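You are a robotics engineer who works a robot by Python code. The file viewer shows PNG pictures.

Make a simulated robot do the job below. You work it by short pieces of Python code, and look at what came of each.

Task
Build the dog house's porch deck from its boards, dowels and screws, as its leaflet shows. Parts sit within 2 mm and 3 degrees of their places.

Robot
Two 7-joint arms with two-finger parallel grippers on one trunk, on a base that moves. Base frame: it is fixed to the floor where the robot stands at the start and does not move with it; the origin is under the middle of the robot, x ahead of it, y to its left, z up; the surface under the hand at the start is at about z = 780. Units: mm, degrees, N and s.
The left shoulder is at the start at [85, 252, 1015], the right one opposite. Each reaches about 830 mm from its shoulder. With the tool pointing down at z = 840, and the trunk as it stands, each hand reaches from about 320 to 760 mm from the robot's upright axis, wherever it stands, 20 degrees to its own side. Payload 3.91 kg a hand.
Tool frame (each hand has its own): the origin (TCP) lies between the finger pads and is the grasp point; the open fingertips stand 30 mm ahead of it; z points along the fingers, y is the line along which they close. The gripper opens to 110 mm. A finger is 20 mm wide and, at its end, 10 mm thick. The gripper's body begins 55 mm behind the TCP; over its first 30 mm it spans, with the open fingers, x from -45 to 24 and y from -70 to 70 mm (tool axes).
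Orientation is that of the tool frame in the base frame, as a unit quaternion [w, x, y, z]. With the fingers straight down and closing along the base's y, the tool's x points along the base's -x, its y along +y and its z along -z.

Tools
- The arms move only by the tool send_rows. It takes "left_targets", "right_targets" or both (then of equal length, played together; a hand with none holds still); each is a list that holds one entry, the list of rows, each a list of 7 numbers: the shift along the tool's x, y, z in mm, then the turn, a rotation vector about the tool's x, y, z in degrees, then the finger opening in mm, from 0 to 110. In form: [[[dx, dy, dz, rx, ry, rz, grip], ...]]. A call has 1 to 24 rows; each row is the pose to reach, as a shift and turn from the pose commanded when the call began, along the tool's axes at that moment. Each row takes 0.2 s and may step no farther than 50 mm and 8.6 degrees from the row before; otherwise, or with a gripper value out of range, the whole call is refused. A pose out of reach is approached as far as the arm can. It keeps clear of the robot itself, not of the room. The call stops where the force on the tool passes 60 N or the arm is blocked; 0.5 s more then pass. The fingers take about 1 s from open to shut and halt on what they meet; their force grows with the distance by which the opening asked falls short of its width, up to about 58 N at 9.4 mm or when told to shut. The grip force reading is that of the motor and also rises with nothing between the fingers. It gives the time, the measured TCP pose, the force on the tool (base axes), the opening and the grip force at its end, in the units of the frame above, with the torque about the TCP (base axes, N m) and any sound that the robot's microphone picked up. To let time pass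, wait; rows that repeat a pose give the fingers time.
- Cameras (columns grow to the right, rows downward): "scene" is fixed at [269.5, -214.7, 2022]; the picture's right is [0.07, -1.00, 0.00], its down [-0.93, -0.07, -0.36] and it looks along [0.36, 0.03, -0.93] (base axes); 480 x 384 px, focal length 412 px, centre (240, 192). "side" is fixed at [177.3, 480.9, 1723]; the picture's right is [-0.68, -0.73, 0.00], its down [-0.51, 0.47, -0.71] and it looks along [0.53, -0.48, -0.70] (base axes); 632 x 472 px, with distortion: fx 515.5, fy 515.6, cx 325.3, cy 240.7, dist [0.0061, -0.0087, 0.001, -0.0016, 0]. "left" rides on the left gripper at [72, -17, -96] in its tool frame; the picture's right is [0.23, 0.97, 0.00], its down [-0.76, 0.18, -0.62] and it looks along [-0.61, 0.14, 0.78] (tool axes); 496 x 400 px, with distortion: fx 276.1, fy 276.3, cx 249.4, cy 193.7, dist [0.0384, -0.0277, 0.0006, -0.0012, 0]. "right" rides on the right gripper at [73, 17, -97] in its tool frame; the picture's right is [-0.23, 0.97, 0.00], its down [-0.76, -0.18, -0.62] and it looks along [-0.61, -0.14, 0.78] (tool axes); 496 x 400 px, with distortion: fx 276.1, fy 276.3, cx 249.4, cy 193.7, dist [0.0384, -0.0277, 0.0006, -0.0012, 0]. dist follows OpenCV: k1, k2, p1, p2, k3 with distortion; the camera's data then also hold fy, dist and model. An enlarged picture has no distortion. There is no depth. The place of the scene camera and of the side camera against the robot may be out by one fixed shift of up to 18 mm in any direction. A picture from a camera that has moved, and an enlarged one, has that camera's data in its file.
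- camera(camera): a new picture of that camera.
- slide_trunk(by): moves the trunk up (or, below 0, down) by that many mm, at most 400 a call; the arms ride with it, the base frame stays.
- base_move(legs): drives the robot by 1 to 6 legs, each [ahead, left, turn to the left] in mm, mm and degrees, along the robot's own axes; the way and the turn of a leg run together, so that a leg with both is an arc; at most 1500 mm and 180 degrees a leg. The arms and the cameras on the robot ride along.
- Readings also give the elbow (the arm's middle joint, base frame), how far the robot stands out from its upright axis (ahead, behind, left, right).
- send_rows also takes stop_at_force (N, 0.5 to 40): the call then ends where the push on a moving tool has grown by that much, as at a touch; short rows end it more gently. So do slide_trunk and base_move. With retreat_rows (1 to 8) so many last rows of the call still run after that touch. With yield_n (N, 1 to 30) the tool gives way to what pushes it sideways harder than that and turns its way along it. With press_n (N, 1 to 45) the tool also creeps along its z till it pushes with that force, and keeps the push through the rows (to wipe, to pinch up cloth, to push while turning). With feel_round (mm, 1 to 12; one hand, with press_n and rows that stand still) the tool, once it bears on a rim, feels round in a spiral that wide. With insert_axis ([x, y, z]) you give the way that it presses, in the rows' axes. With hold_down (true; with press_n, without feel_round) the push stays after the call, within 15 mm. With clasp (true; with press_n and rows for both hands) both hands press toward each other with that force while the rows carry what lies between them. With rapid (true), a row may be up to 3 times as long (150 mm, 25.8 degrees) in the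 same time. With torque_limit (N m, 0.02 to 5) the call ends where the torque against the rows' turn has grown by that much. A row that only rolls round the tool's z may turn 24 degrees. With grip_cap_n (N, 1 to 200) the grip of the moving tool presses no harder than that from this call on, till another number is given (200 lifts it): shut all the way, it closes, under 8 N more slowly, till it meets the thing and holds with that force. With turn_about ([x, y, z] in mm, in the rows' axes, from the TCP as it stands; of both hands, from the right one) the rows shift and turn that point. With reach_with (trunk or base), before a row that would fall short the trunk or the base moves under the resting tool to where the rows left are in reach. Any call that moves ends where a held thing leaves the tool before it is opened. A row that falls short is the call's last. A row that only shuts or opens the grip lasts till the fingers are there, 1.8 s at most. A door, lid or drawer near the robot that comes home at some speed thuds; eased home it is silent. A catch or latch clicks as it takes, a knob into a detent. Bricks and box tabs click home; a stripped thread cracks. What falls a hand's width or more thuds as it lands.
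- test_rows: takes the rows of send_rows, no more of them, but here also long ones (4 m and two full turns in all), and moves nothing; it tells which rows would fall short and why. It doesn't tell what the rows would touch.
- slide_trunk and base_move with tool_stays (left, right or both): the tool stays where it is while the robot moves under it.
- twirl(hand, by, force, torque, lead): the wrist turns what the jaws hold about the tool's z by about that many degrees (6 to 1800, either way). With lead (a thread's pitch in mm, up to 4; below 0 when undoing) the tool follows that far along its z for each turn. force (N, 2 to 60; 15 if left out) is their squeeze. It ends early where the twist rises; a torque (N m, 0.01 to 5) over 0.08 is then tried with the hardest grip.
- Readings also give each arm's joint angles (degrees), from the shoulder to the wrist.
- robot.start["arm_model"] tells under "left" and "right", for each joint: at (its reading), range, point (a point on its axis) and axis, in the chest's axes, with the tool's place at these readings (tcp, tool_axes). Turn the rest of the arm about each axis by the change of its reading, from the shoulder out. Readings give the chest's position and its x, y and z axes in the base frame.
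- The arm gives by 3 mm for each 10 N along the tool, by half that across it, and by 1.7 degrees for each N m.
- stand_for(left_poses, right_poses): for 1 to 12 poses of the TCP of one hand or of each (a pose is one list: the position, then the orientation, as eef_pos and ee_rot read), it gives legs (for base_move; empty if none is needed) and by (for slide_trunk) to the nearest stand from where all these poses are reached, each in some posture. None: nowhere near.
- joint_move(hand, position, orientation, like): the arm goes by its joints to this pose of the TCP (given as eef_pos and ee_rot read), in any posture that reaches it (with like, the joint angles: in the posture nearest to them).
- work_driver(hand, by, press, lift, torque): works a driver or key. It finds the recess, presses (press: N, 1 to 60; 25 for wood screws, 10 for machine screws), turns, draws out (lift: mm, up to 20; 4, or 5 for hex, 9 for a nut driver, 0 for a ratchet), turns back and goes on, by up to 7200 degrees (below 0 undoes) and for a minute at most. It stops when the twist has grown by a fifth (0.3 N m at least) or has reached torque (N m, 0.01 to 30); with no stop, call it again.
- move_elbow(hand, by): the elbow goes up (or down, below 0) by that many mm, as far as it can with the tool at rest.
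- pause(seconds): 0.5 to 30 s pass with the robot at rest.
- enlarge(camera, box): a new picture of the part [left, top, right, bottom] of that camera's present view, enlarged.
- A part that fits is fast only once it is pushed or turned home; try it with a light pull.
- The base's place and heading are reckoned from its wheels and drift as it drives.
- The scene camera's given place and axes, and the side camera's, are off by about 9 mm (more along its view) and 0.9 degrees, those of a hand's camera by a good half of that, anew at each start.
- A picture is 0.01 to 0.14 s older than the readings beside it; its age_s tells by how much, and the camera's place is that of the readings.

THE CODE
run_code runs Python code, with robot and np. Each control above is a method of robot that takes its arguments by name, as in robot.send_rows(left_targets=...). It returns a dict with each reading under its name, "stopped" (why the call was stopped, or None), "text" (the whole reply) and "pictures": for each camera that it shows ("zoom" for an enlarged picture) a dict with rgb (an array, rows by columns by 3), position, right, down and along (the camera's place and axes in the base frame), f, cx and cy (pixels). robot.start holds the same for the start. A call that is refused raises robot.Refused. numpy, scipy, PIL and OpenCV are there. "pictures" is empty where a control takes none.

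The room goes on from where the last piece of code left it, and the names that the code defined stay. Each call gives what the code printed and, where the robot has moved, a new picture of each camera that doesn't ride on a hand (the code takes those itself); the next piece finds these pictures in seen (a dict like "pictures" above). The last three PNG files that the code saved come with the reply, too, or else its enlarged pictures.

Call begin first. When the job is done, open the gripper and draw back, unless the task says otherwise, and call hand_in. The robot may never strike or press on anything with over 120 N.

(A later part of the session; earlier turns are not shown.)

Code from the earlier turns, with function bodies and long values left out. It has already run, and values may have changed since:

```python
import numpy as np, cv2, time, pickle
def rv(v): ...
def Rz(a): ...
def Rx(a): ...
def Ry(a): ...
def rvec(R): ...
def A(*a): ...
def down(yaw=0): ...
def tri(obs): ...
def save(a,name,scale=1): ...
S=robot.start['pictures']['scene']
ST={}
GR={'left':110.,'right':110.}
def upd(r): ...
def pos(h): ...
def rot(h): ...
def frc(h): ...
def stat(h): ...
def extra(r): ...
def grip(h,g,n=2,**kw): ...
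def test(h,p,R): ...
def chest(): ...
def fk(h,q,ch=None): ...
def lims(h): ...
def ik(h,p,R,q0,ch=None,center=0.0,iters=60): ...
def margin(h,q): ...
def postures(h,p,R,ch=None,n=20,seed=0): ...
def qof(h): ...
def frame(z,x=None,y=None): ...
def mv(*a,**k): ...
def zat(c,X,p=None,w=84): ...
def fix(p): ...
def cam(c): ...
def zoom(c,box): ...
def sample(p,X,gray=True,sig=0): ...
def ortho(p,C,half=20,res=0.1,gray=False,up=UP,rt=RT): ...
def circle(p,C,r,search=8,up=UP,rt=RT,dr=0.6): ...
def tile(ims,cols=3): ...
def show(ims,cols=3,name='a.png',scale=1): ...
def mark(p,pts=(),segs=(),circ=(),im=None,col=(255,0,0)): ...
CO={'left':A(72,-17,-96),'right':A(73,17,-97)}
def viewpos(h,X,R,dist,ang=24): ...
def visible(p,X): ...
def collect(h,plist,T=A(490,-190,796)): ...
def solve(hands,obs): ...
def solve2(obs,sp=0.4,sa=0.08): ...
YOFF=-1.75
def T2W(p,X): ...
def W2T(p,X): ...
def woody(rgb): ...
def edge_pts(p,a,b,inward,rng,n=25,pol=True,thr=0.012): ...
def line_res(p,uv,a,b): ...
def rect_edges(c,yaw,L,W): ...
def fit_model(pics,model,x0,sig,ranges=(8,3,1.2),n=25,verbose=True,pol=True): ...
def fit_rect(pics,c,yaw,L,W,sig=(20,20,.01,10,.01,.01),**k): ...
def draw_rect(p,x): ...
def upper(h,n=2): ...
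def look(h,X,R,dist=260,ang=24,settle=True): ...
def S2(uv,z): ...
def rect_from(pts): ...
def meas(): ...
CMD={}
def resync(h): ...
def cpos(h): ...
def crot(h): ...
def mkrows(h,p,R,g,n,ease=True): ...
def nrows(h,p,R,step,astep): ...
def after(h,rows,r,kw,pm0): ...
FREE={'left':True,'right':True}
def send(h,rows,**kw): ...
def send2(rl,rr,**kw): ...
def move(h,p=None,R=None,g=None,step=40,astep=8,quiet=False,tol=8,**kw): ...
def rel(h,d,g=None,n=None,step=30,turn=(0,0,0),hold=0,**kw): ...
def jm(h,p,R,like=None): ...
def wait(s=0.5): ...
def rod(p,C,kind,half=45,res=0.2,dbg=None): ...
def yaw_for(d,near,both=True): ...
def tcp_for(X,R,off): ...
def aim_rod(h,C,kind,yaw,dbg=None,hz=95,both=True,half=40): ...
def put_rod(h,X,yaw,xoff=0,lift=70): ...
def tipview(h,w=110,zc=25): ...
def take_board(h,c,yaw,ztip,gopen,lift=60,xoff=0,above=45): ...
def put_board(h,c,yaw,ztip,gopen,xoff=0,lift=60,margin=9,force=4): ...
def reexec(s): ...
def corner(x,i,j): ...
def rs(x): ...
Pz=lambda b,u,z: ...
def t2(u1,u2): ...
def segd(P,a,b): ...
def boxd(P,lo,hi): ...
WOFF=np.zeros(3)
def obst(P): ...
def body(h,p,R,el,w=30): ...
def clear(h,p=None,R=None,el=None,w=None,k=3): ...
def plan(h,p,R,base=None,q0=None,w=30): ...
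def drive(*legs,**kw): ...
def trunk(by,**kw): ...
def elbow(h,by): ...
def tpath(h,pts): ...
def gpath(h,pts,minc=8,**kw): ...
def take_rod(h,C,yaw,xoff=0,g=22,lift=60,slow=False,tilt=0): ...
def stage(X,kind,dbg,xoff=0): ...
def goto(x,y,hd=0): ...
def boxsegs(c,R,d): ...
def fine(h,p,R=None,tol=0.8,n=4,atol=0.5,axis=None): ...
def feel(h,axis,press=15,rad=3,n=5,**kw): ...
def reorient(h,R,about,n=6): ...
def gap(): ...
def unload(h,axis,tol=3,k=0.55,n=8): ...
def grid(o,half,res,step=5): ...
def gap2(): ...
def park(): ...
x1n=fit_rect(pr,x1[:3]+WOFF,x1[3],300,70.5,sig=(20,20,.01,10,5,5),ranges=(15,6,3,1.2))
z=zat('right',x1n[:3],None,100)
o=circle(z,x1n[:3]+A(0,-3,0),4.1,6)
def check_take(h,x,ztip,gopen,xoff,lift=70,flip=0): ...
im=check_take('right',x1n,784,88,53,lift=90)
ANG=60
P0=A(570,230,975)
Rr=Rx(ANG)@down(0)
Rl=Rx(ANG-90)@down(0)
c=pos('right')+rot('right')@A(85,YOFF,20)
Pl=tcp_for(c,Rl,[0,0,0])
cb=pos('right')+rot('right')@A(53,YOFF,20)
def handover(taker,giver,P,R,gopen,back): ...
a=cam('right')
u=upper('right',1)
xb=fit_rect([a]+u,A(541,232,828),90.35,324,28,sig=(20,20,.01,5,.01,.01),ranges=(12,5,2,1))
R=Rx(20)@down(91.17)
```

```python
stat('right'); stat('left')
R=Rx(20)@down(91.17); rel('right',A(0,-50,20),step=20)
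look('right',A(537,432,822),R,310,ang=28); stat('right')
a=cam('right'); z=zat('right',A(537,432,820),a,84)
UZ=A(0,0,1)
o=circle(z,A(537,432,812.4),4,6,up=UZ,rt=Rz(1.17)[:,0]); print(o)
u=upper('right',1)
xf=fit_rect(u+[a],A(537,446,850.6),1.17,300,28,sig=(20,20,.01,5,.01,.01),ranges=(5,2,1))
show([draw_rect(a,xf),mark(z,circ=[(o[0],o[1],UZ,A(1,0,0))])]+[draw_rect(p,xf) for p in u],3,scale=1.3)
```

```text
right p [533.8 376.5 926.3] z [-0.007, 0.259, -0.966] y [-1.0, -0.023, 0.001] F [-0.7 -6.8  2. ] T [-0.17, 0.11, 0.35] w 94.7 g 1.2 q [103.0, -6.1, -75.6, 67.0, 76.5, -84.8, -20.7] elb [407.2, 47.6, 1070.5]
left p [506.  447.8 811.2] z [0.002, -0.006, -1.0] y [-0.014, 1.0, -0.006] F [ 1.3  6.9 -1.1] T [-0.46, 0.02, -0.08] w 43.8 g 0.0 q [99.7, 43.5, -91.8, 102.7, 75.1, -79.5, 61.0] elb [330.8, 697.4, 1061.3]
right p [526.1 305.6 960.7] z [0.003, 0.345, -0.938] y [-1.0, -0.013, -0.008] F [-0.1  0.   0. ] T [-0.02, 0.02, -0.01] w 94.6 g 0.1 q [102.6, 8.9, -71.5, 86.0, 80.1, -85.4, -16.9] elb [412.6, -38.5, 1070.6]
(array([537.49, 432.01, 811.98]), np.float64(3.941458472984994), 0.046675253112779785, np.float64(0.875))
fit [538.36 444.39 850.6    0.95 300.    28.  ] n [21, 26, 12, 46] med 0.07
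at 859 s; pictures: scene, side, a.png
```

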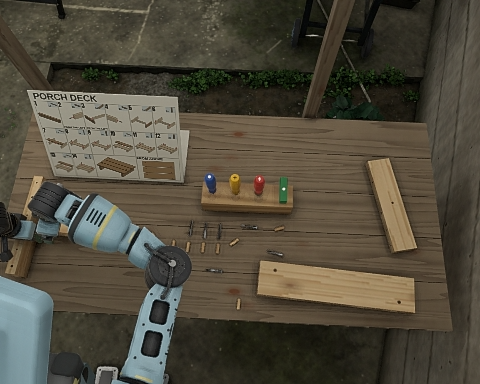

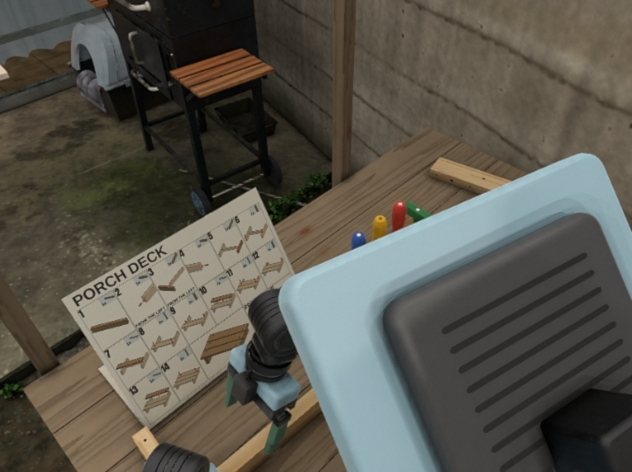

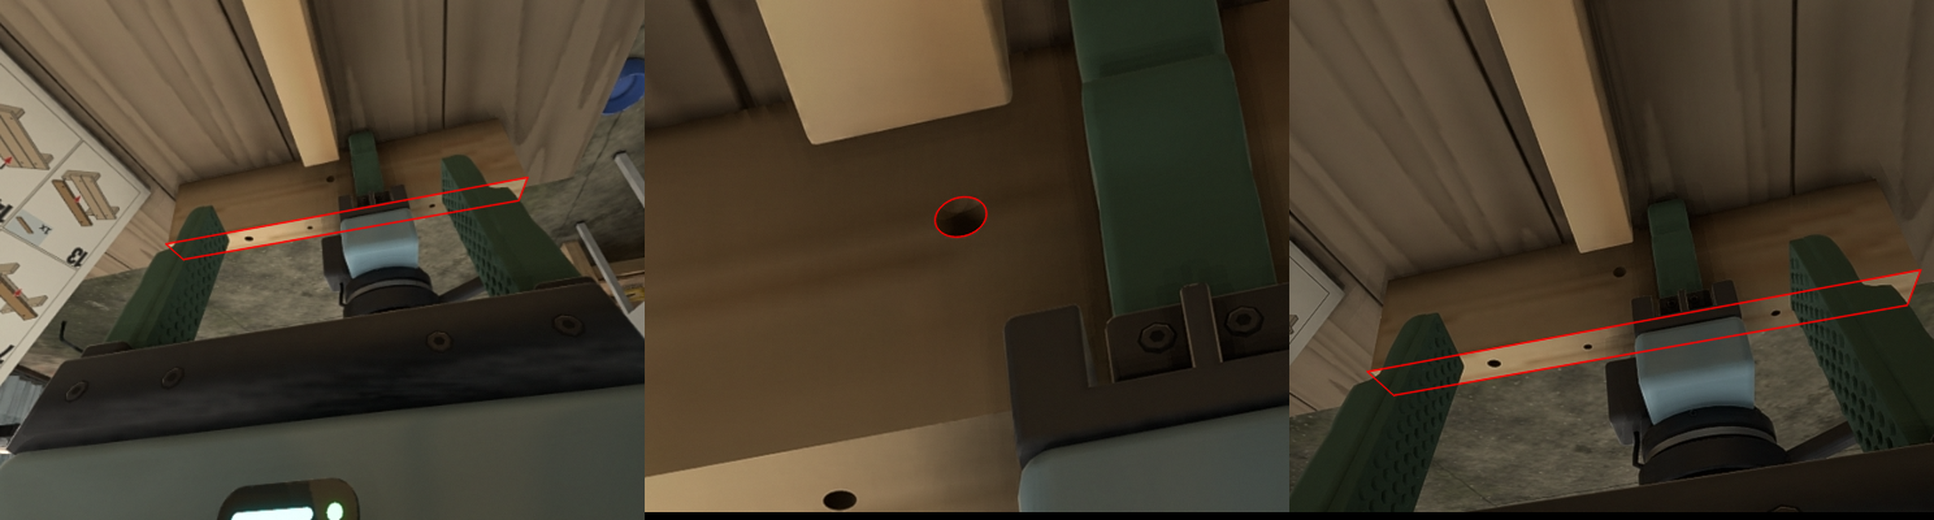

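```python
lib11=r'''
def hand_boxes(h,w): 
    c=CO[h]
    return [((-10,-w/2-12+YOFF,5),(10,w/2+12+YOFF,30)),((-11,-w/2-22+YOFF,-55),(11,w/2+22+YOFF,5)),((-26,-max(66,w/2+28),-125),(26,max(66,w/2+28),-53)),((-48,-24,-130),(-20,24,-70)),((-42,-42,-160),(42,42,-120)),
            ((c[0]-20,c[1]-24,-135),(c[0]+28,c[1]+24,-80))]
def hand_pts(h,p,R,w):
    out=[]
    for lo,hi in hand_boxes(h,w):
        g=np.stack(np.meshgrid(*[np.linspace(a,b,max(2,int((b-a)/14)+2)) for a,b in zip(lo,hi)]),-1).reshape(-1,3); out.append(g)
    return p+np.vstack(out)@R.T
def hand_dist(h,p,R,w=None):
    o='left' if h=='right' else 'right'; po,Ro=pos(o),rot(o); w=GR[h] if w is None else w
    wo=ST[o+'_width']; w=max(w,ST[h+'_width']); P=hand_pts(h,p,R,w); L=(P-po)@Ro
    d=min(boxd(L,lo,hi).min() for lo,hi in hand_boxes(o,wo))
    wr=p-190*R[:,2]; wo_=po-190*Ro[:,2]; eo=np.array(ST[o+'_elbow'])
    d=min(d,segd(P,wo_,eo).min()-56,segd(wr[None],wo_,eo)[0]-116,min(boxd((wr-po)[None]@Ro,lo,hi)[0] for lo,hi in hand_boxes(o,wo))-58)
    return d
def mv(h,p=None,R=None,g=None,hd=12,**k):
    p=cpos(h) if p is None else np.array(p,float); R=crot(h) if R is None else R
    p0,R0=CMD[h]; w=rvec(R@R0.T); n=max(1,int(np.linalg.norm(p-p0)/25),int(np.linalg.norm(w)/12))
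    d=min(hand_dist(h,p0+(p-p0)*s,rv(w*s)@R0,g) for s in np.linspace(0,1,n+1)[1:])
    if d<hd and d<hand_dist(h,p0,R0,g)-1: raise RuntimeError(f'hands too near: {d:.0f}')
    r=move(h,p,R,g,**k)
    if r['bad']: raise RuntimeError('move failed')
    return r
'''
exec(lib11)
print(hand_dist('right',A(533.8,376.5,926.3),Rx(15)@down(91.3),95))
stat('left')
Rl_=down(0.95); Pl=tcp_for(A(538.2,444.8,815.3),Rl_,[-32,0,0]); mv('left',Pl,Rl_,step=3); fine('left',Pl,Rl_); grip('left',0,3); FREE['left']=False; stat('left')
mv('right',A(540,250,920),down(91.17),g=50)
take_board('right',A(541.0,234,828),91.17,784.5,50,lift=0,xoff=20*-1); FREE['right']=False; wait(); stat('right'); print(hand_dist('right',pos('right')+A(0,36,8),rot('right')))
pR0,RR0=pos('right'),rot('right')
DT=RR0.T@(A(541.0,234,804)+Rz(91.17)@A(176.5,0,0)-pR0); print('dowel tip in tool',DT)
```

```text
-15.530133419516048
left p [505.7 444.7 812.3] z [0.004, 0.002, -1.0] y [-0.016, 1.0, 0.002] F [ 0.5 -0.4 -0.3] T [0.0, -0.06, 0.03] w 43.8 g 0.1 q [99.9, 43.0, -91.9, 102.9, 74.8, -80.0, 61.8] elb [331.9, 696.0, 1062.8]
left p [507.1 445.5 814.9] z [0.004, 0.002, -1.0] y [-0.014, 1.0, 0.002] F [-0.6  1.7  0.6] T [-0.01, -0.04, -0.07] w 27.6 g 57.9 q [100.1, 43.2, -91.7, 102.8, 75.1, -80.2, 61.4] elb [333.7, 697.1, 1064.0]
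gripped w 27.8 F [ 1.  -0.5  1.8] [539.6 213.9 815.2]
right p [539.6 213.9 815.2] z [0.001, 0.001, -1.0] y [-1.0, -0.02, -0.001] F [-0.2  0.2  1.1] T [0.04, 0.03, -0.02] w 27.8 g 58.4 q [97.0, 13.0, -85.8, 80.7, 71.4, -86.5, -23.1] elb [399.4, -62.1, 1035.7]
81.76313207486652
dowel tip in tool [-196.55   -1.67   11.48]
at 871 s; pictures: scene, side
```

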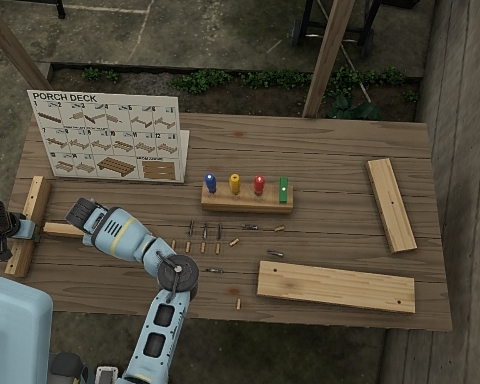

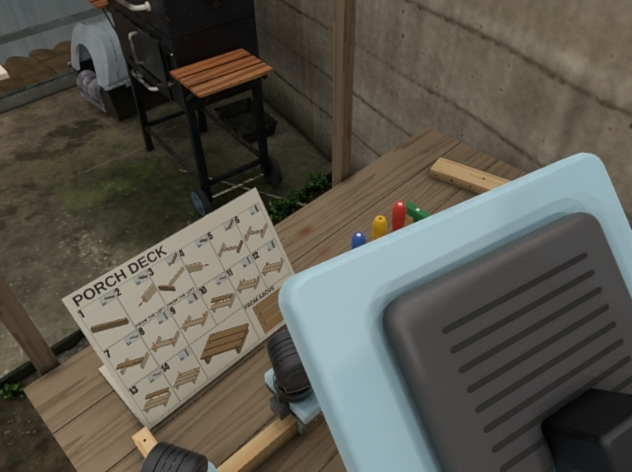

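```python
grip('right',44,2); FREE['right']=True
Rr_=down(91.17); Pg=tcp_for(A(541,234,814.5),Rr_,[25,0,0]); mv('right',Pg,Rr_,step=15); fine('right',Pg,Rr_); grip('right',0,3); FREE['right']=False; wait(); stat('right')
pR0,RR0=pos('right'),rot('right')
DT=RR0.T@(A(541.0,234,804)+Rz(91.17)@A(176.5,0,0)-pR0); print('dowel tip in tool',DT)
Hh=A(537.8,430.8,812.4); Rr_=Rz(-0.2)@RR0
rel('right',A(0,0,8.4),n=4)
Pt=Hh-Rr_@DT+A(0,-7,0); mv('right',Pt,Rr_,step=5); fine('right',Pt,Rr_,tol=0.6,atol=0.2,n=6,axis=A(0,1,0))
def tipR(): return pos('right')+rot('right')@DT
print(tipR()-Hh); stat('right')
a=cam('left'); z=zat('left',Hh+A(0,-12,0),a,130)
show([a,mark(z,pts=[tipR(),Hh]),zat('scene',Hh-A(0,10,0),S,80)],scale=1.3)
```

```text
right p [540.1 259.7 814.9] z [0.0, -0.006, -1.0] y [-1.0, -0.025, 0.0] F [0.  1.  0.1] T [-0.12, 0.04, 0.02] w 27.9 g 57.8 q [96.9, 5.1, -85.8, 73.8, 70.6, -87.1, -22.3] elb [398.7, -16.3, 1027.8]
dowel tip in tool [-150.84   -1.14   10.05]
[ 0.46 -7.04 -0.71]
right p [540.1 273.  822.8] z [0.001, -0.007, -1.0] y [-1.0, -0.02, -0.001] F [ 0.   0.1 -2.8] T [0.06, 0.0, 0.01] w 27.9 g 58.2 q [97.6, 2.8, -85.2, 71.6, 70.8, -88.0, -22.3] elb [403.8, -0.7, 1034.8]
at 879 s; pictures: scene, side, a.png
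```

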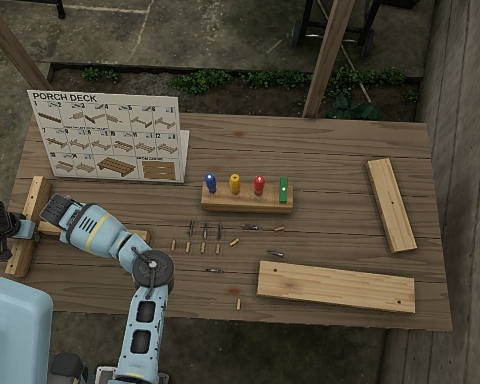

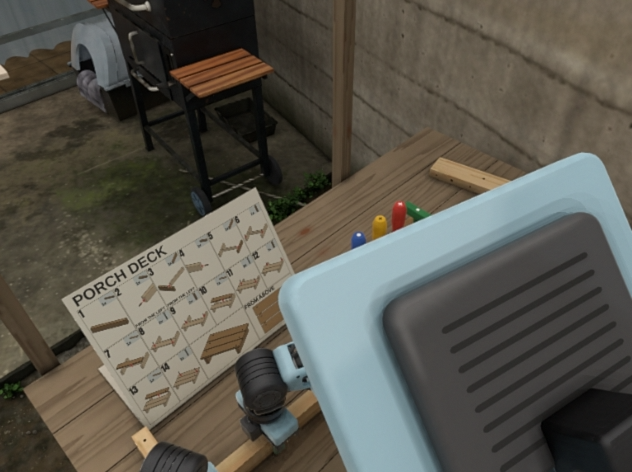

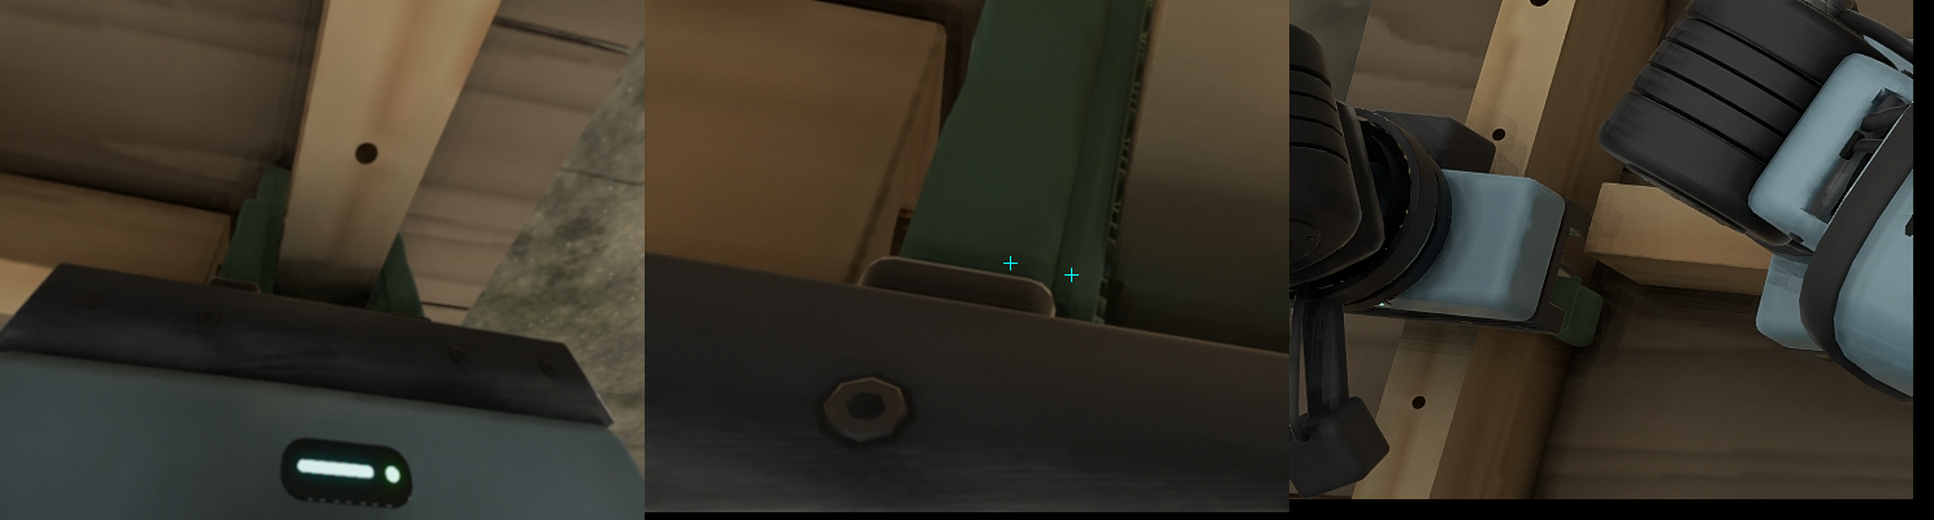

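```python
pL0=pos('left')
def dep(): return tipR()[1]-(Hh[1]+pos('left')[1]-pL0[1])
ax=Rz(90.95)[:,0]
rel('right',ax*4+A(0,0,0.5),n=3,hold=1); print(tipR()-Hh)
for i in range(8):
    r=rel('right',ax*1.5,n=2,hold=1); print(round(dep(),1),tipR()-Hh,frc('right'),ST['right_wrist_torque'],frc('left'),ST['left_wrist_torque'])
    if abs(frc('right')[1])>9: break
```

```text
[ 0.66 -2.04  0.89]
-0.5 [ 0.86 -0.54 -0.11] [ 0.2  0.8 -2.7] [0.05, -0.01, -0.02] [ 0.1 -0.4  0.2] [-0.02, -0.01, -0.05]
0.6 [-0.04  0.56  0.59] [ 0.5  0.3 -2.2] [0.04, 0.02, 0.02] [-0.4  0.9  0.7] [-0.04, -0.01, -0.05]
1.9 [1.26 1.86 0.59] [ 1.2 -0.1 -2.1] [0.1, 0.01, 0.04] [ 0.3 -0.4  0.4] [-0.02, -0.02, -0.03]
3.3 [0.46 3.26 0.49] [ 0.3  0.6 -1.6] [0.04, -0.04, -0.02] [-0.2 -0.3  0.2] [-0.09, 0.04, -0.03]
4.4 [ 0.05  4.71 -0.85] [ 0.4 -1.1 -2.3] [-0.06, 0.03, 0.01] [-0.4  1.2  0. ] [-0.12, -0.23, 0.0]
3.6 [0.55 4.74 1.07] [-0.9 -2.1 -3.1] [0.0, 0.06, 0.05] [0.4 1.6 0.4] [-0.08, 0.45, 0.04]
4.3 [ 1.92  7.24 -1.43] [-0.4 -3.9 -1.9] [0.07, 0.01, 0.15] [0.9 2.7 2.7] [-0.05, 0.67, 0.06]
4.7 [1.32 7.64 1.47] [-1.  -5.6 -1.5] [0.04, 0.02, 0.15] [0.2 3.5 1.1] [-0.12, 0.01, 0.1]
at 886 s; pictures: scene, side
```

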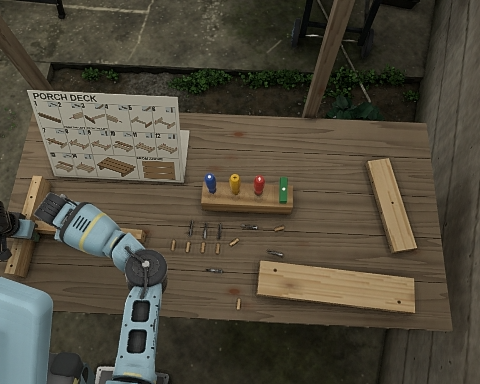

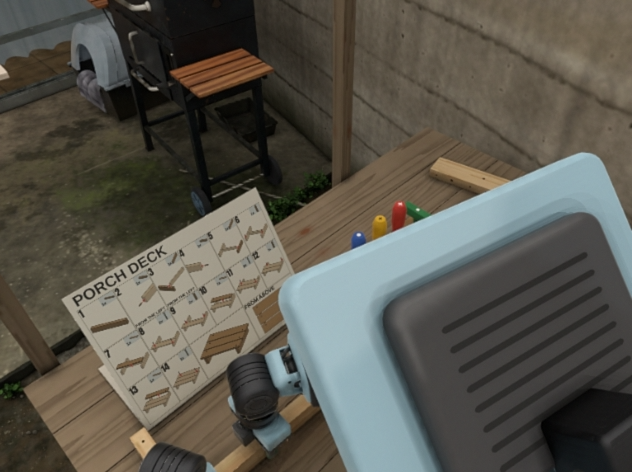

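```python
def both(dl,dr,n=2,hold=1,tl=(0,0,0),tr=(0,0,0),**kw):
    rows={}
    for h,d,t in(('left',dl,tl),('right',dr,tr)):
        R0=crot(h); v=R0.T@np.array(d,float); w=R0.T@np.array(t,float)
        rr=[[float(x) for x in list(v*i/n)+list(w*i/n)+[GR[h]]] for i in range(1,n+1)]; rows[h]=rr+[rr[-1]]*hold
    return send2(rows['left'],rows['right'],**kw)
def yawof(h): y=rot(h)[:,1]; return np.degrees(np.arctan2(-y[0],y[1]))
HL=rot('left').T@(Hh-pL0)
def dep(): return (tipR()-(pos('left')+rot('left')@HL))@ax
for i in range(14):
    t=np.clip(0.85-yawof('left'),-0.5,0.5)*0.6
    r=both(-ax*1.6,ax*1.6,tl=(0,0,t)); print(round(dep(),1),round(yawof('left'),2),round(yawof('right'),2),frc('right'),ST['right_wrist_torque'],frc('left'),ST['left_wrist_torque'],ST['left_width'],extra(r)[130:])
    if abs(frc('right')[1])>27: break
a=cam('left'); z=zat('left',Hh+A(0,-12,0),a,130)
show([z,zat('scene',Hh-A(0,10,0),S,80)],scale=1.3)
```

```text
5.1 1.38 91.38 [-1.  -6.8 -2.5] [0.06, -0.01, 0.2] [0.2 7.1 0.2] [-0.08, 0.03, 0.13] 27.5 
6.1 1.15 91.3 [-0.6 -9.3 -2.7] [0.13, 0.0, 0.1] [ 0.6 10.   1.7] [-0.18, 0.03, 0.33] 27.5 
7.9 1.15 91.13 [ -0.4 -11.5  -1.6] [0.21, -0.01, 0.06] [ 0.4 12.6  0.9] [-0.2, 0.0, 0.32] 27.5 
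8.8 1.26 91.3 [ -0.3 -13.1  -3.1] [0.1, -0.03, 0.18] [-0.6 14.8  2.7] [-0.26, -0.02, 0.33] 27.5 
9.4 1.26 91.13 [  0.2 -16.8  -2.1] [0.33, 0.0, 0.14] [-0.6 17.3  0.6] [-0.28, -0.08, 0.52] 27.5 
12.6 1.03 91.13 [  0.7 -20.7  -0.6] [0.33, 0.06, 0.15] [-3.2 20.8  0.4] [-0.3, -0.54, 0.48] 27.9 
12.9 1.26 91.13 [ -0.8 -22.2  -0.2] [0.41, 0.02, 0.24] [-0.6 22.2  1.9] [-0.27, 0.04, 0.46] 27.7 
12.5 1.15 91.13 [  0.4 -22.9  -1. ] [0.43, 0.0, 0.2] [-0.5 26.3  3.1] [-0.31, -0.02, 0.7] 27.7 
12.4 1.03 91.13 [ -1.3 -27.1  -0.6] [0.35, -0.01, 0.29] [-0.1 29.7  2.5] [-0.3, 0.03, 0.75] 27.7
at 893 s; pictures: scene, side, a.png
```

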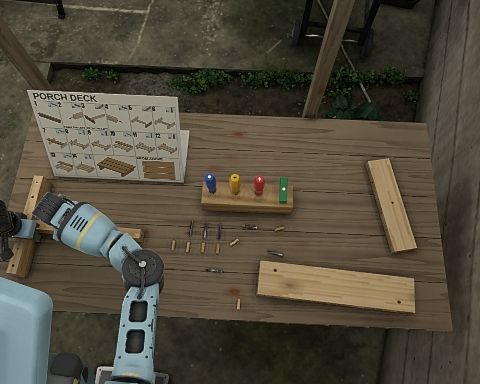

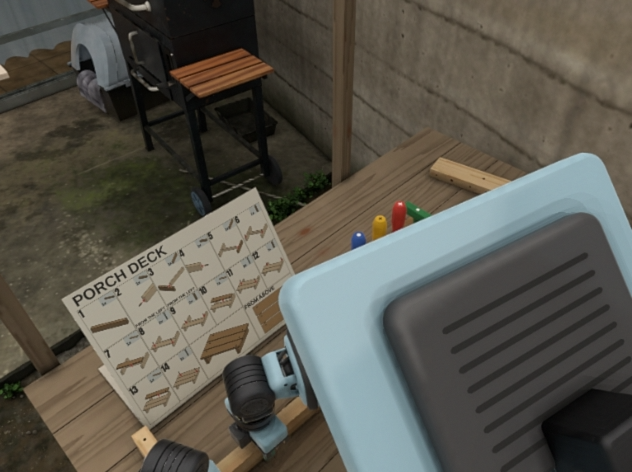

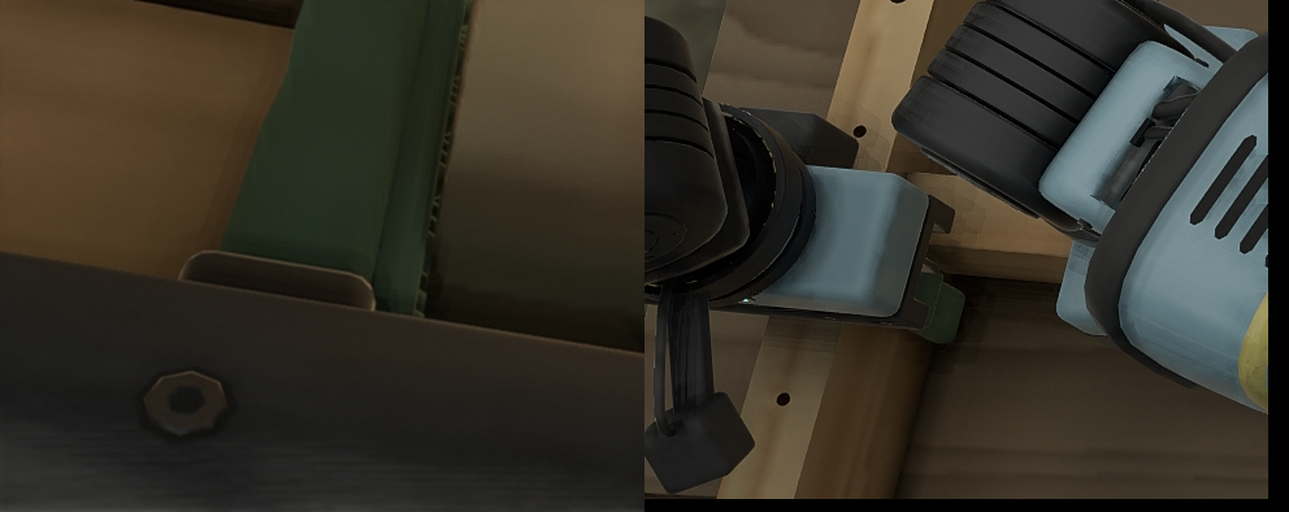

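```python
for i in range(6):
    t=np.clip(0.85-yawof('left'),-0.5,0.5)*0.6
    r=both(-ax*1.6,ax*1.6,tl=(0,0,t)); print(round(dep(),1),round(yawof('left'),2),round(yawof('right'),2),frc('right'),ST['right_wrist_torque'],frc('left'),ST['left_wrist_torque'],ST['left_width'],extra(r)[130:])
    if abs(frc('right')[1])>36: break
def unload2(ax):
    for i in range(10):
        f=(frc('left')@ax-frc('right')@ax)/2
        if abs(f)<3: break
        d=np.clip(f*0.3,-4,4); tz=ST['left_wrist_torque'][2]
        both(ax*d,-ax*d,tl=(0,0,np.clip(tz*0.6,-.4,.4)))
    print('unloaded',frc('left'),frc('right'),ST['left_wrist_torque'],ST['right_wrist_torque'],yawof('left'))
unload2(ax); print(dep())
grip('left',50,2); FREE['left']=True; stat('right'); rel('left',A(0,0,95),step=20)
J=pos('left')*A(1,1,0)+A(32,-16,828); print(J)
mv('left',A(500,480,930),down(0)); wait()
z1=zat('left',J,None,110)
show([z1,cam('left')],scale=1.5)
```

```text
12.9 1.26 91.3 [ -0.1 -29.9  -0.7] [0.33, -0.02, 0.35] [-1.2 31.1  3.6] [-0.34, -0.02, 0.8] 27.7 
14.8 1.26 91.3 [ -0.8 -32.   -2. ] [0.27, 0.03, 0.36] [ 0.3 33.5  0.7] [-0.38, -0.04, 0.88] 27.7 
16.6 1.26 91.3 [ -2.3 -36.4  -1.6] [0.12, 0.0, 0.41] [ 0.2 36.3  3.6] [-0.34, -0.07, 1.09] 27.9 
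unloaded [1.5 1.2 0.4] [-0.6 -0.3 -4.7] [0.2, 0.05, 0.36] [-0.6, -0.03, -0.16] 0.45836791670944443
14.699866385291203
right p [540.3 292.9 823.1] z [-0.001, -0.018, -1.0] y [-1.0, -0.02, 0.002] F [-0.3  0.4 -4.4] T [-0.4, 0.02, 0.0] w 27.9 g 58.3 q [98.2, -1.3, -86.0, 67.0, 71.0, -87.9, -22.5] elb [403.3, 23.2, 1038.3]
[539.  427.7 828. ]
at 902 s; pictures: scene, side, a.png
```

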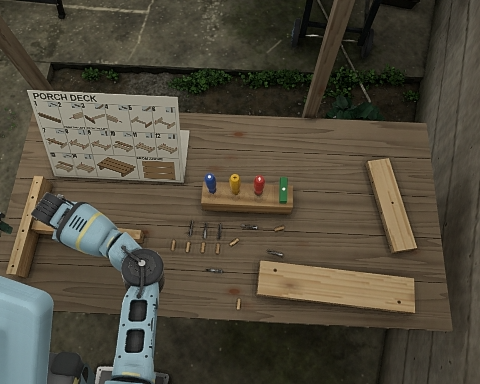

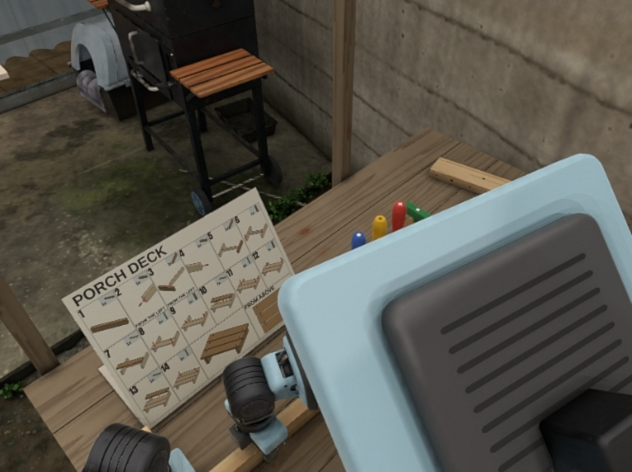

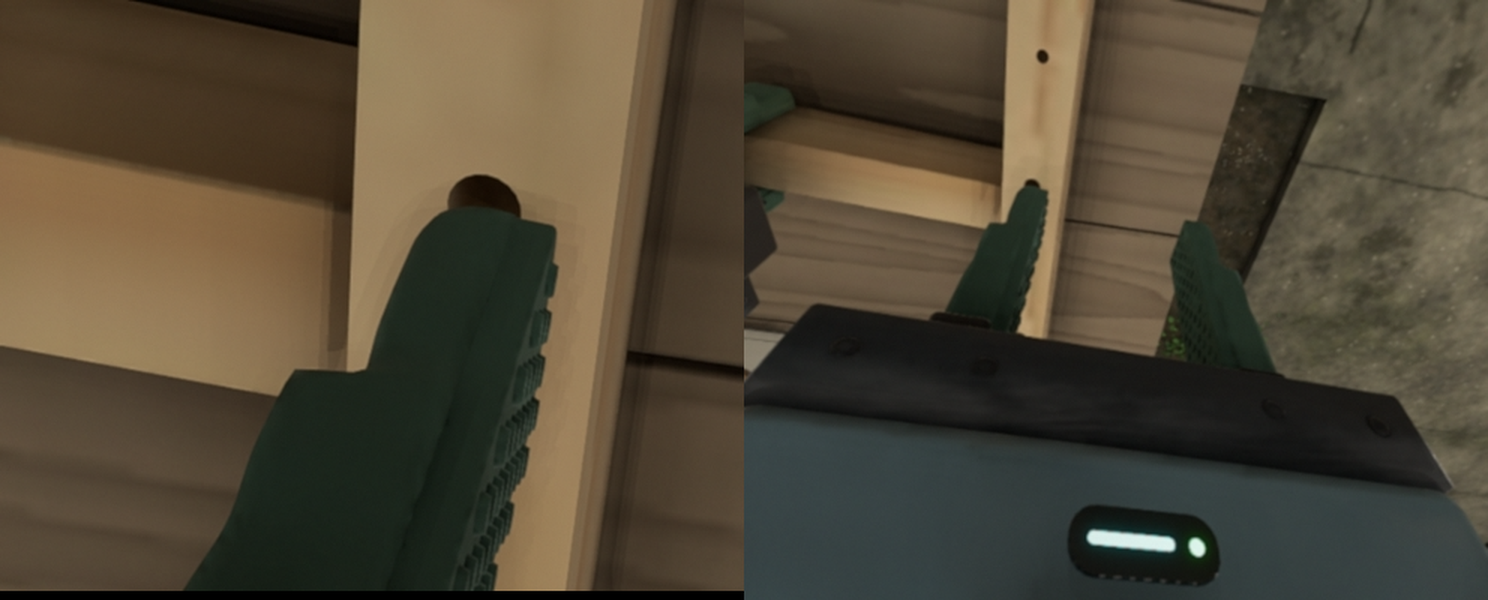

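```python
mv('left',A(480,438,935),down(0),g=100); wait(); print(hand_dist('left',pos('left'),rot('left')))
a=cam('left'); z1=zat('left',A(535,428,822),a,84)
o=ortho(z1,A(538,428,836.4),30,0.08)
o2=ortho(z1,A(524,428,815),30,0.08,up=UZ,rt=A(0,-1,0))
print(z1['position'])
show([z1['rgb']*1.3,grid(o*1.3,30,0.08),grid(o2*1.5,30,0.08)])
```

```text
14.65831518284189
[ 400.69  421.42 1044.34]
at 904 s; pictures: scene, side
```

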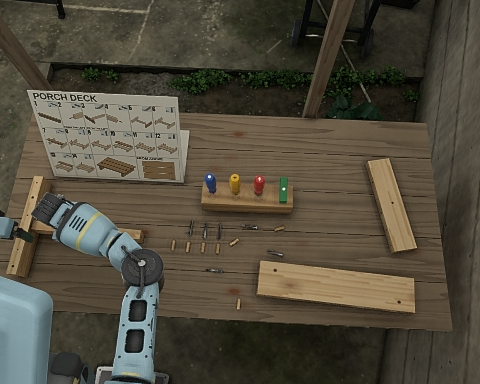

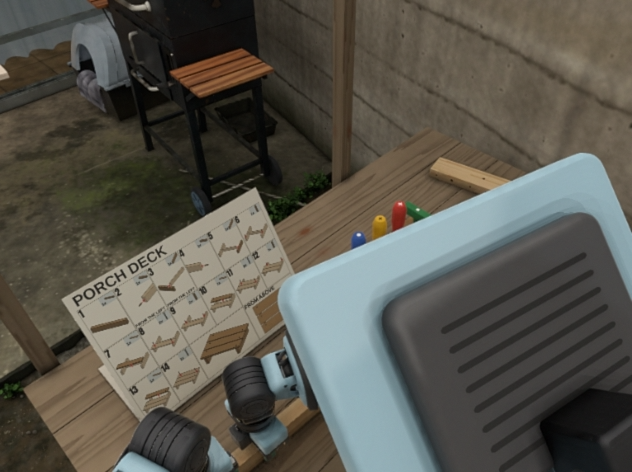

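View /workdir/runs/start0/a.png

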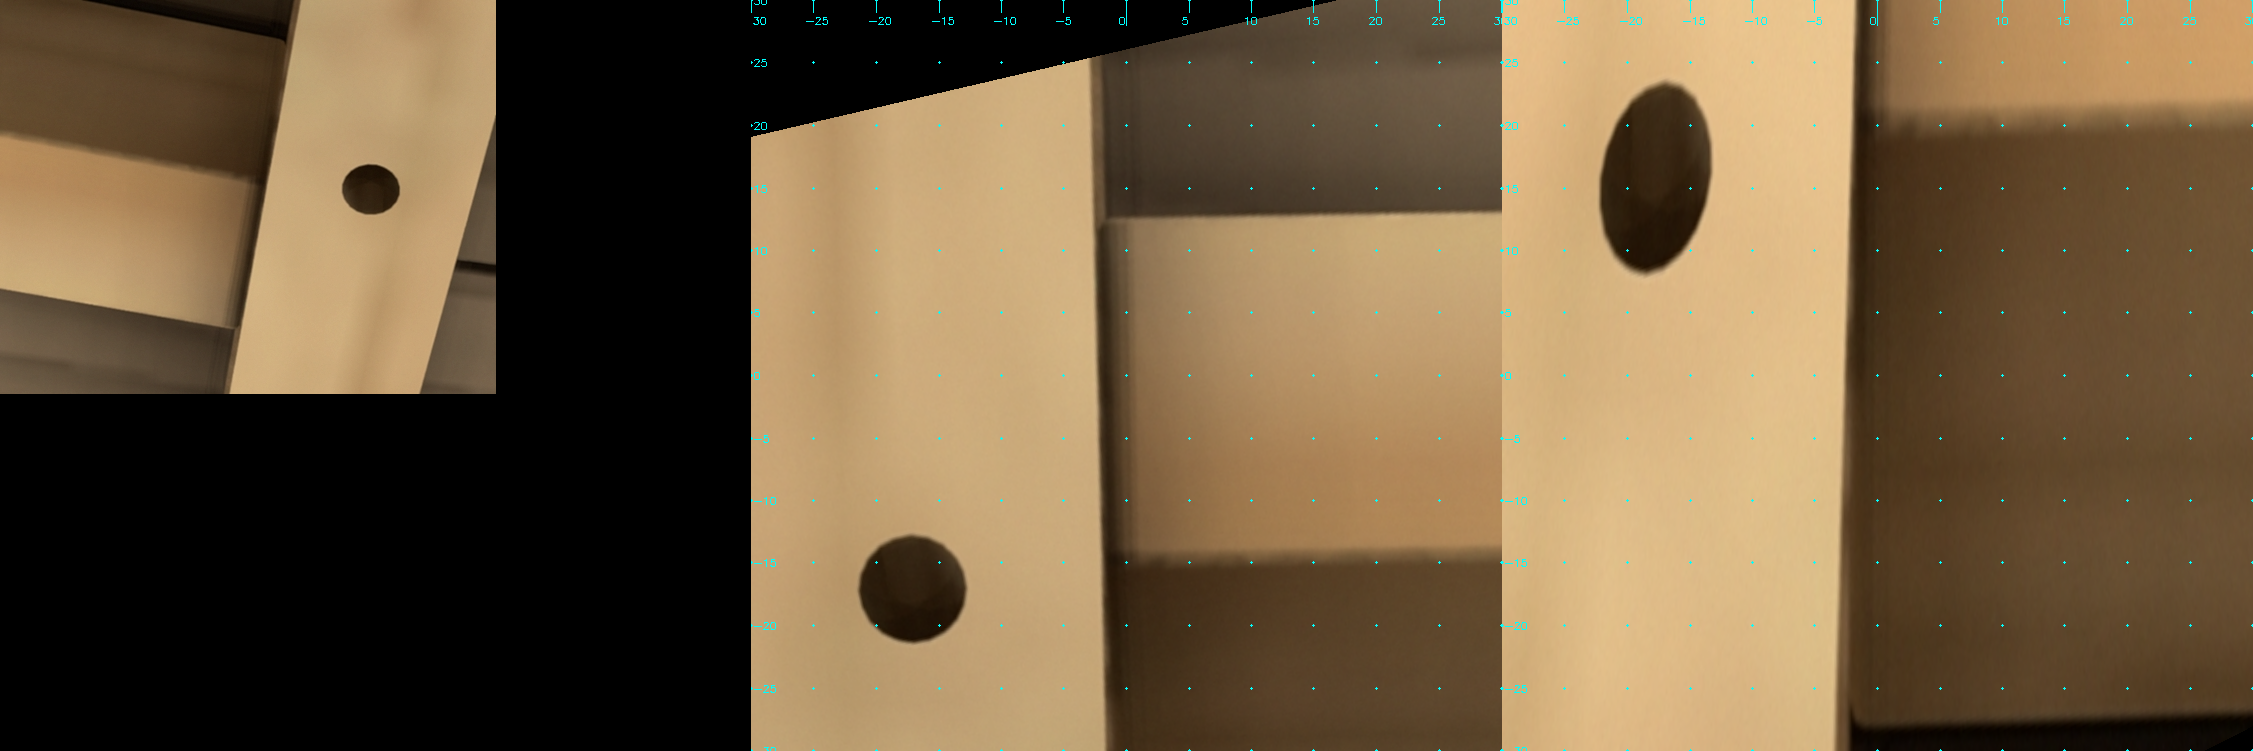

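```python
def show(ims,cols=3,name='a.png',scale=1):
    T=tile([i['rgb'] if isinstance(i,dict) else i for i in ims],cols); scale=min(scale,1900/T.shape[1],1900/T.shape[0]); save(T,name,scale)
mv('left',A(480,500,960),down(-30),g=50)
for i in range(5):
    rel('right',A(0,0,-1.0),turn=(0.4,0,0),n=2,hold=1); print(pos('right'),np.round(rot('right')[:,2],3).tolist(),frc('right'),ST['right_wrist_torque'])
    if frc('right')[2]>0.5: break
grip('right',34,2); grip('right',50,1); FREE['right']=True; rel('right',A(0,0,90),step=20)
look('right',A(543,110,805),Rx(20)@down(91),230,ang=20); a=cam('right'); z=zat('right',A(543,107,808),a,100)
def fit_tilt(pics,x0):
    def model(x):
        R_=Rz(x[2])@Ry(-x[3]); c=A(x[0],x[1],x[4]); P=lambda i,j:c+R_@A(i*162,j*14,0)
        return [(P(-1,1),P(1,1),-R_[:,1]),(P(-1,-1),P(1,-1),R_[:,1]),(P(-1,-1),P(-1,1),R_[:,0])]
    return fit_model(pics,model,x0,(20,20,5,.01,.01),ranges=(6,2.5,1)),model
xt,md=fit_tilt([a,z],[540,268,91.2,1.5,832.3])
o=circle(z,A(543.4,106.5,804),4.3,6,up=UZ,rt=A(1,0,0)); print(o)
show([mark(p,segs=[e[:2] for e in md(xt)]) for p in(a,z)]+[grid(ortho(z,A(543.4,106.5,804),30,0.12,up=UZ,rt=A(1,0,0))*1.5,30,0.12)],scale=1.25)
```

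```text
[540.9 293.6 821.3] [-0.001, -0.013, -1.0] [ 0.   0.2 -5.2] [-0.43, -0.01, -0.01]
[538.8 293.4 821.1] [-0.003, -0.006, -1.0] [ 1.3 -0.3 -5.7] [-0.39, -0.02, 0.02]
[540.6 293.1 818.1] [0.003, 0.0, -1.0] [ 0.8 -0.7 -4.7] [-0.37, -0.01, 0.03]
[540.6 293.2 817.6] [-0.003, 0.003, -1.0] [-0.6 -0.1 -4.4] [-0.67, -0.02, 0.0]
[540.8 292.7 819.4] [-0.002, 0.013, -1.0] [-0.1  0.4  0.3] [-0.74, -0.08, -0.01]
fit [540.6  267.44  91.22   1.5  832.3 ] n [19, 19, 50] med 0.2
(array([543.75, 106.5 , 804.69]), np.float64(4.123768947233825), 0.060500274193214895, np.float64(0.7361111111111112))
at 915 s; pictures: scene, side, a.png
```

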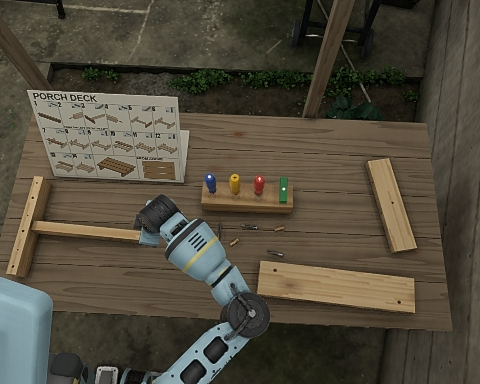

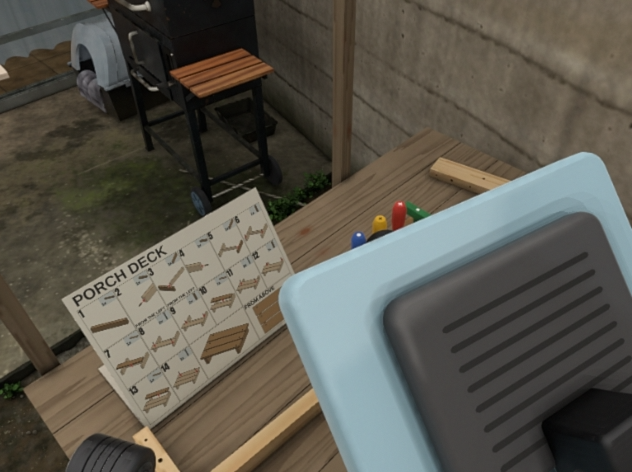

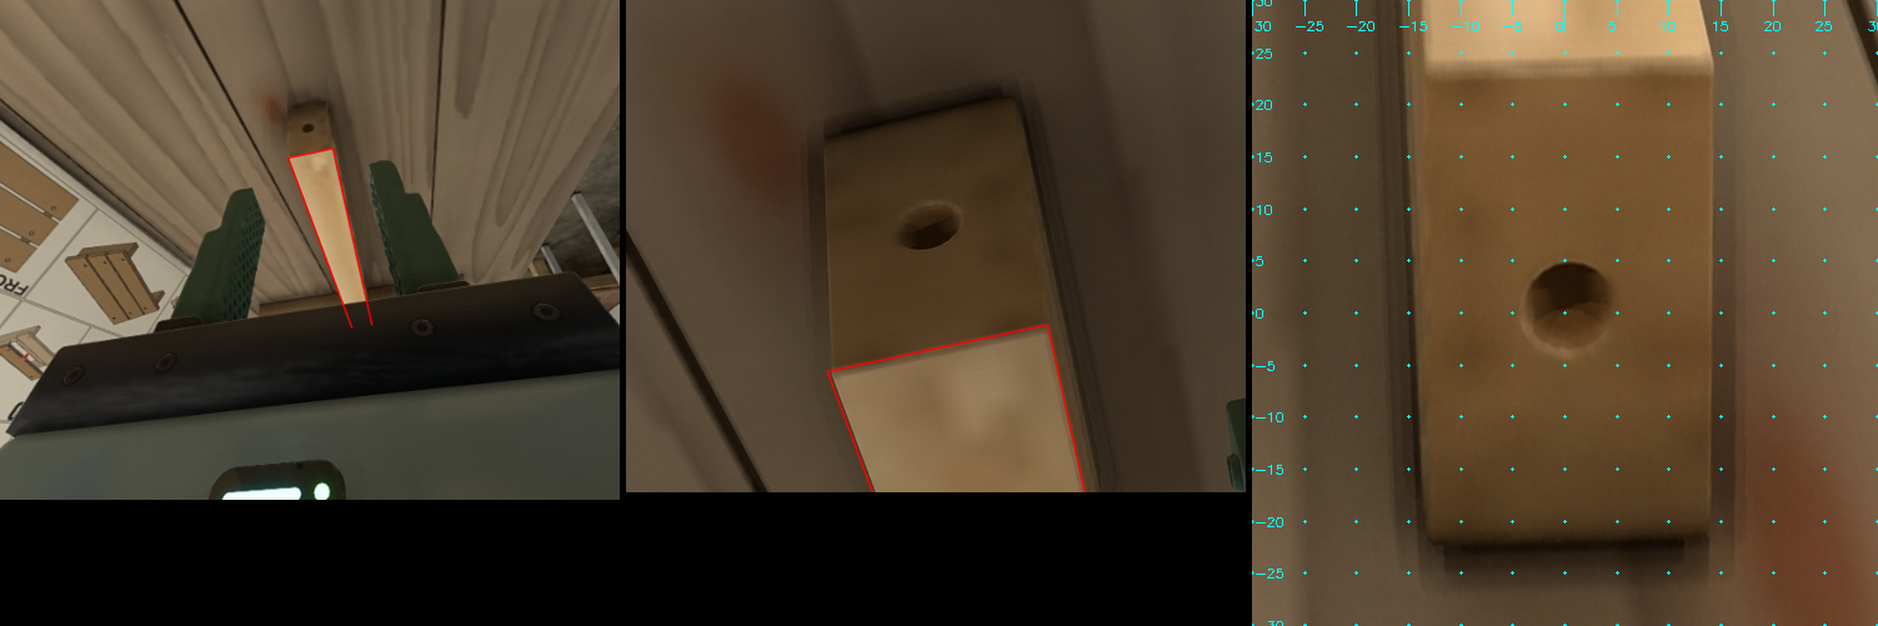

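```python
mv('right',A(520,0,920),down(45))
dbg=[]
C,d,yaw=aim_rod('right',A(535,8,784),'d',0,dbg,hz=100); print(C,d,yaw); WOFF[:2]=C[:2]-A(539,2.5); print(WOFF)
take_rod('right',C,yaw,xoff=-8,lift=60)
tv=tipview('right'); dbg.append(tv)
Rl_=Rx(1.5)@down(-88.8); cb=A(540.6,267.4,808.3)
mv('left',A(541,300,940),Rl_,g=50); Pg=tcp_for(cb+A(0.6,-27,-0.7),Rl_,[0,0,10]); mv('left',Pg+A(0,0,60),Rl_); r=move('left',Pg,Rl_,step=5,stop_at_force=5); assert not r['bad']
fine('left',Pg,Rl_); grip('left',0,3); FREE['left']=False; rel('left',A(0,0,-1.5),n=2,hold=1); stat('left')
show(dbg,scale=1.5)
```

```text
[535.54  12.83 784.  ] [-1.   -0.02  0.  ] 1.1966164973111615
[-3.46 10.33  0.  ]
took right touch z 810.0 w 6.0 6.0 g 57.7 F [ 0.4 -0.4 -0.3]
left p [543.3 239.8 817.7] z [-0.0, 0.023, -1.0] y [1.0, 0.023, 0.0] F [-0.9  0.1  2.1] T [0.02, 0.02, 0.09] w 27.5 g 58.0 q [103.0, 8.2, -93.9, 75.9, 77.8, -82.5, -20.1] elb [404.3, 507.1, 1061.0]
at 936 s; pictures: scene, side, a.png
```

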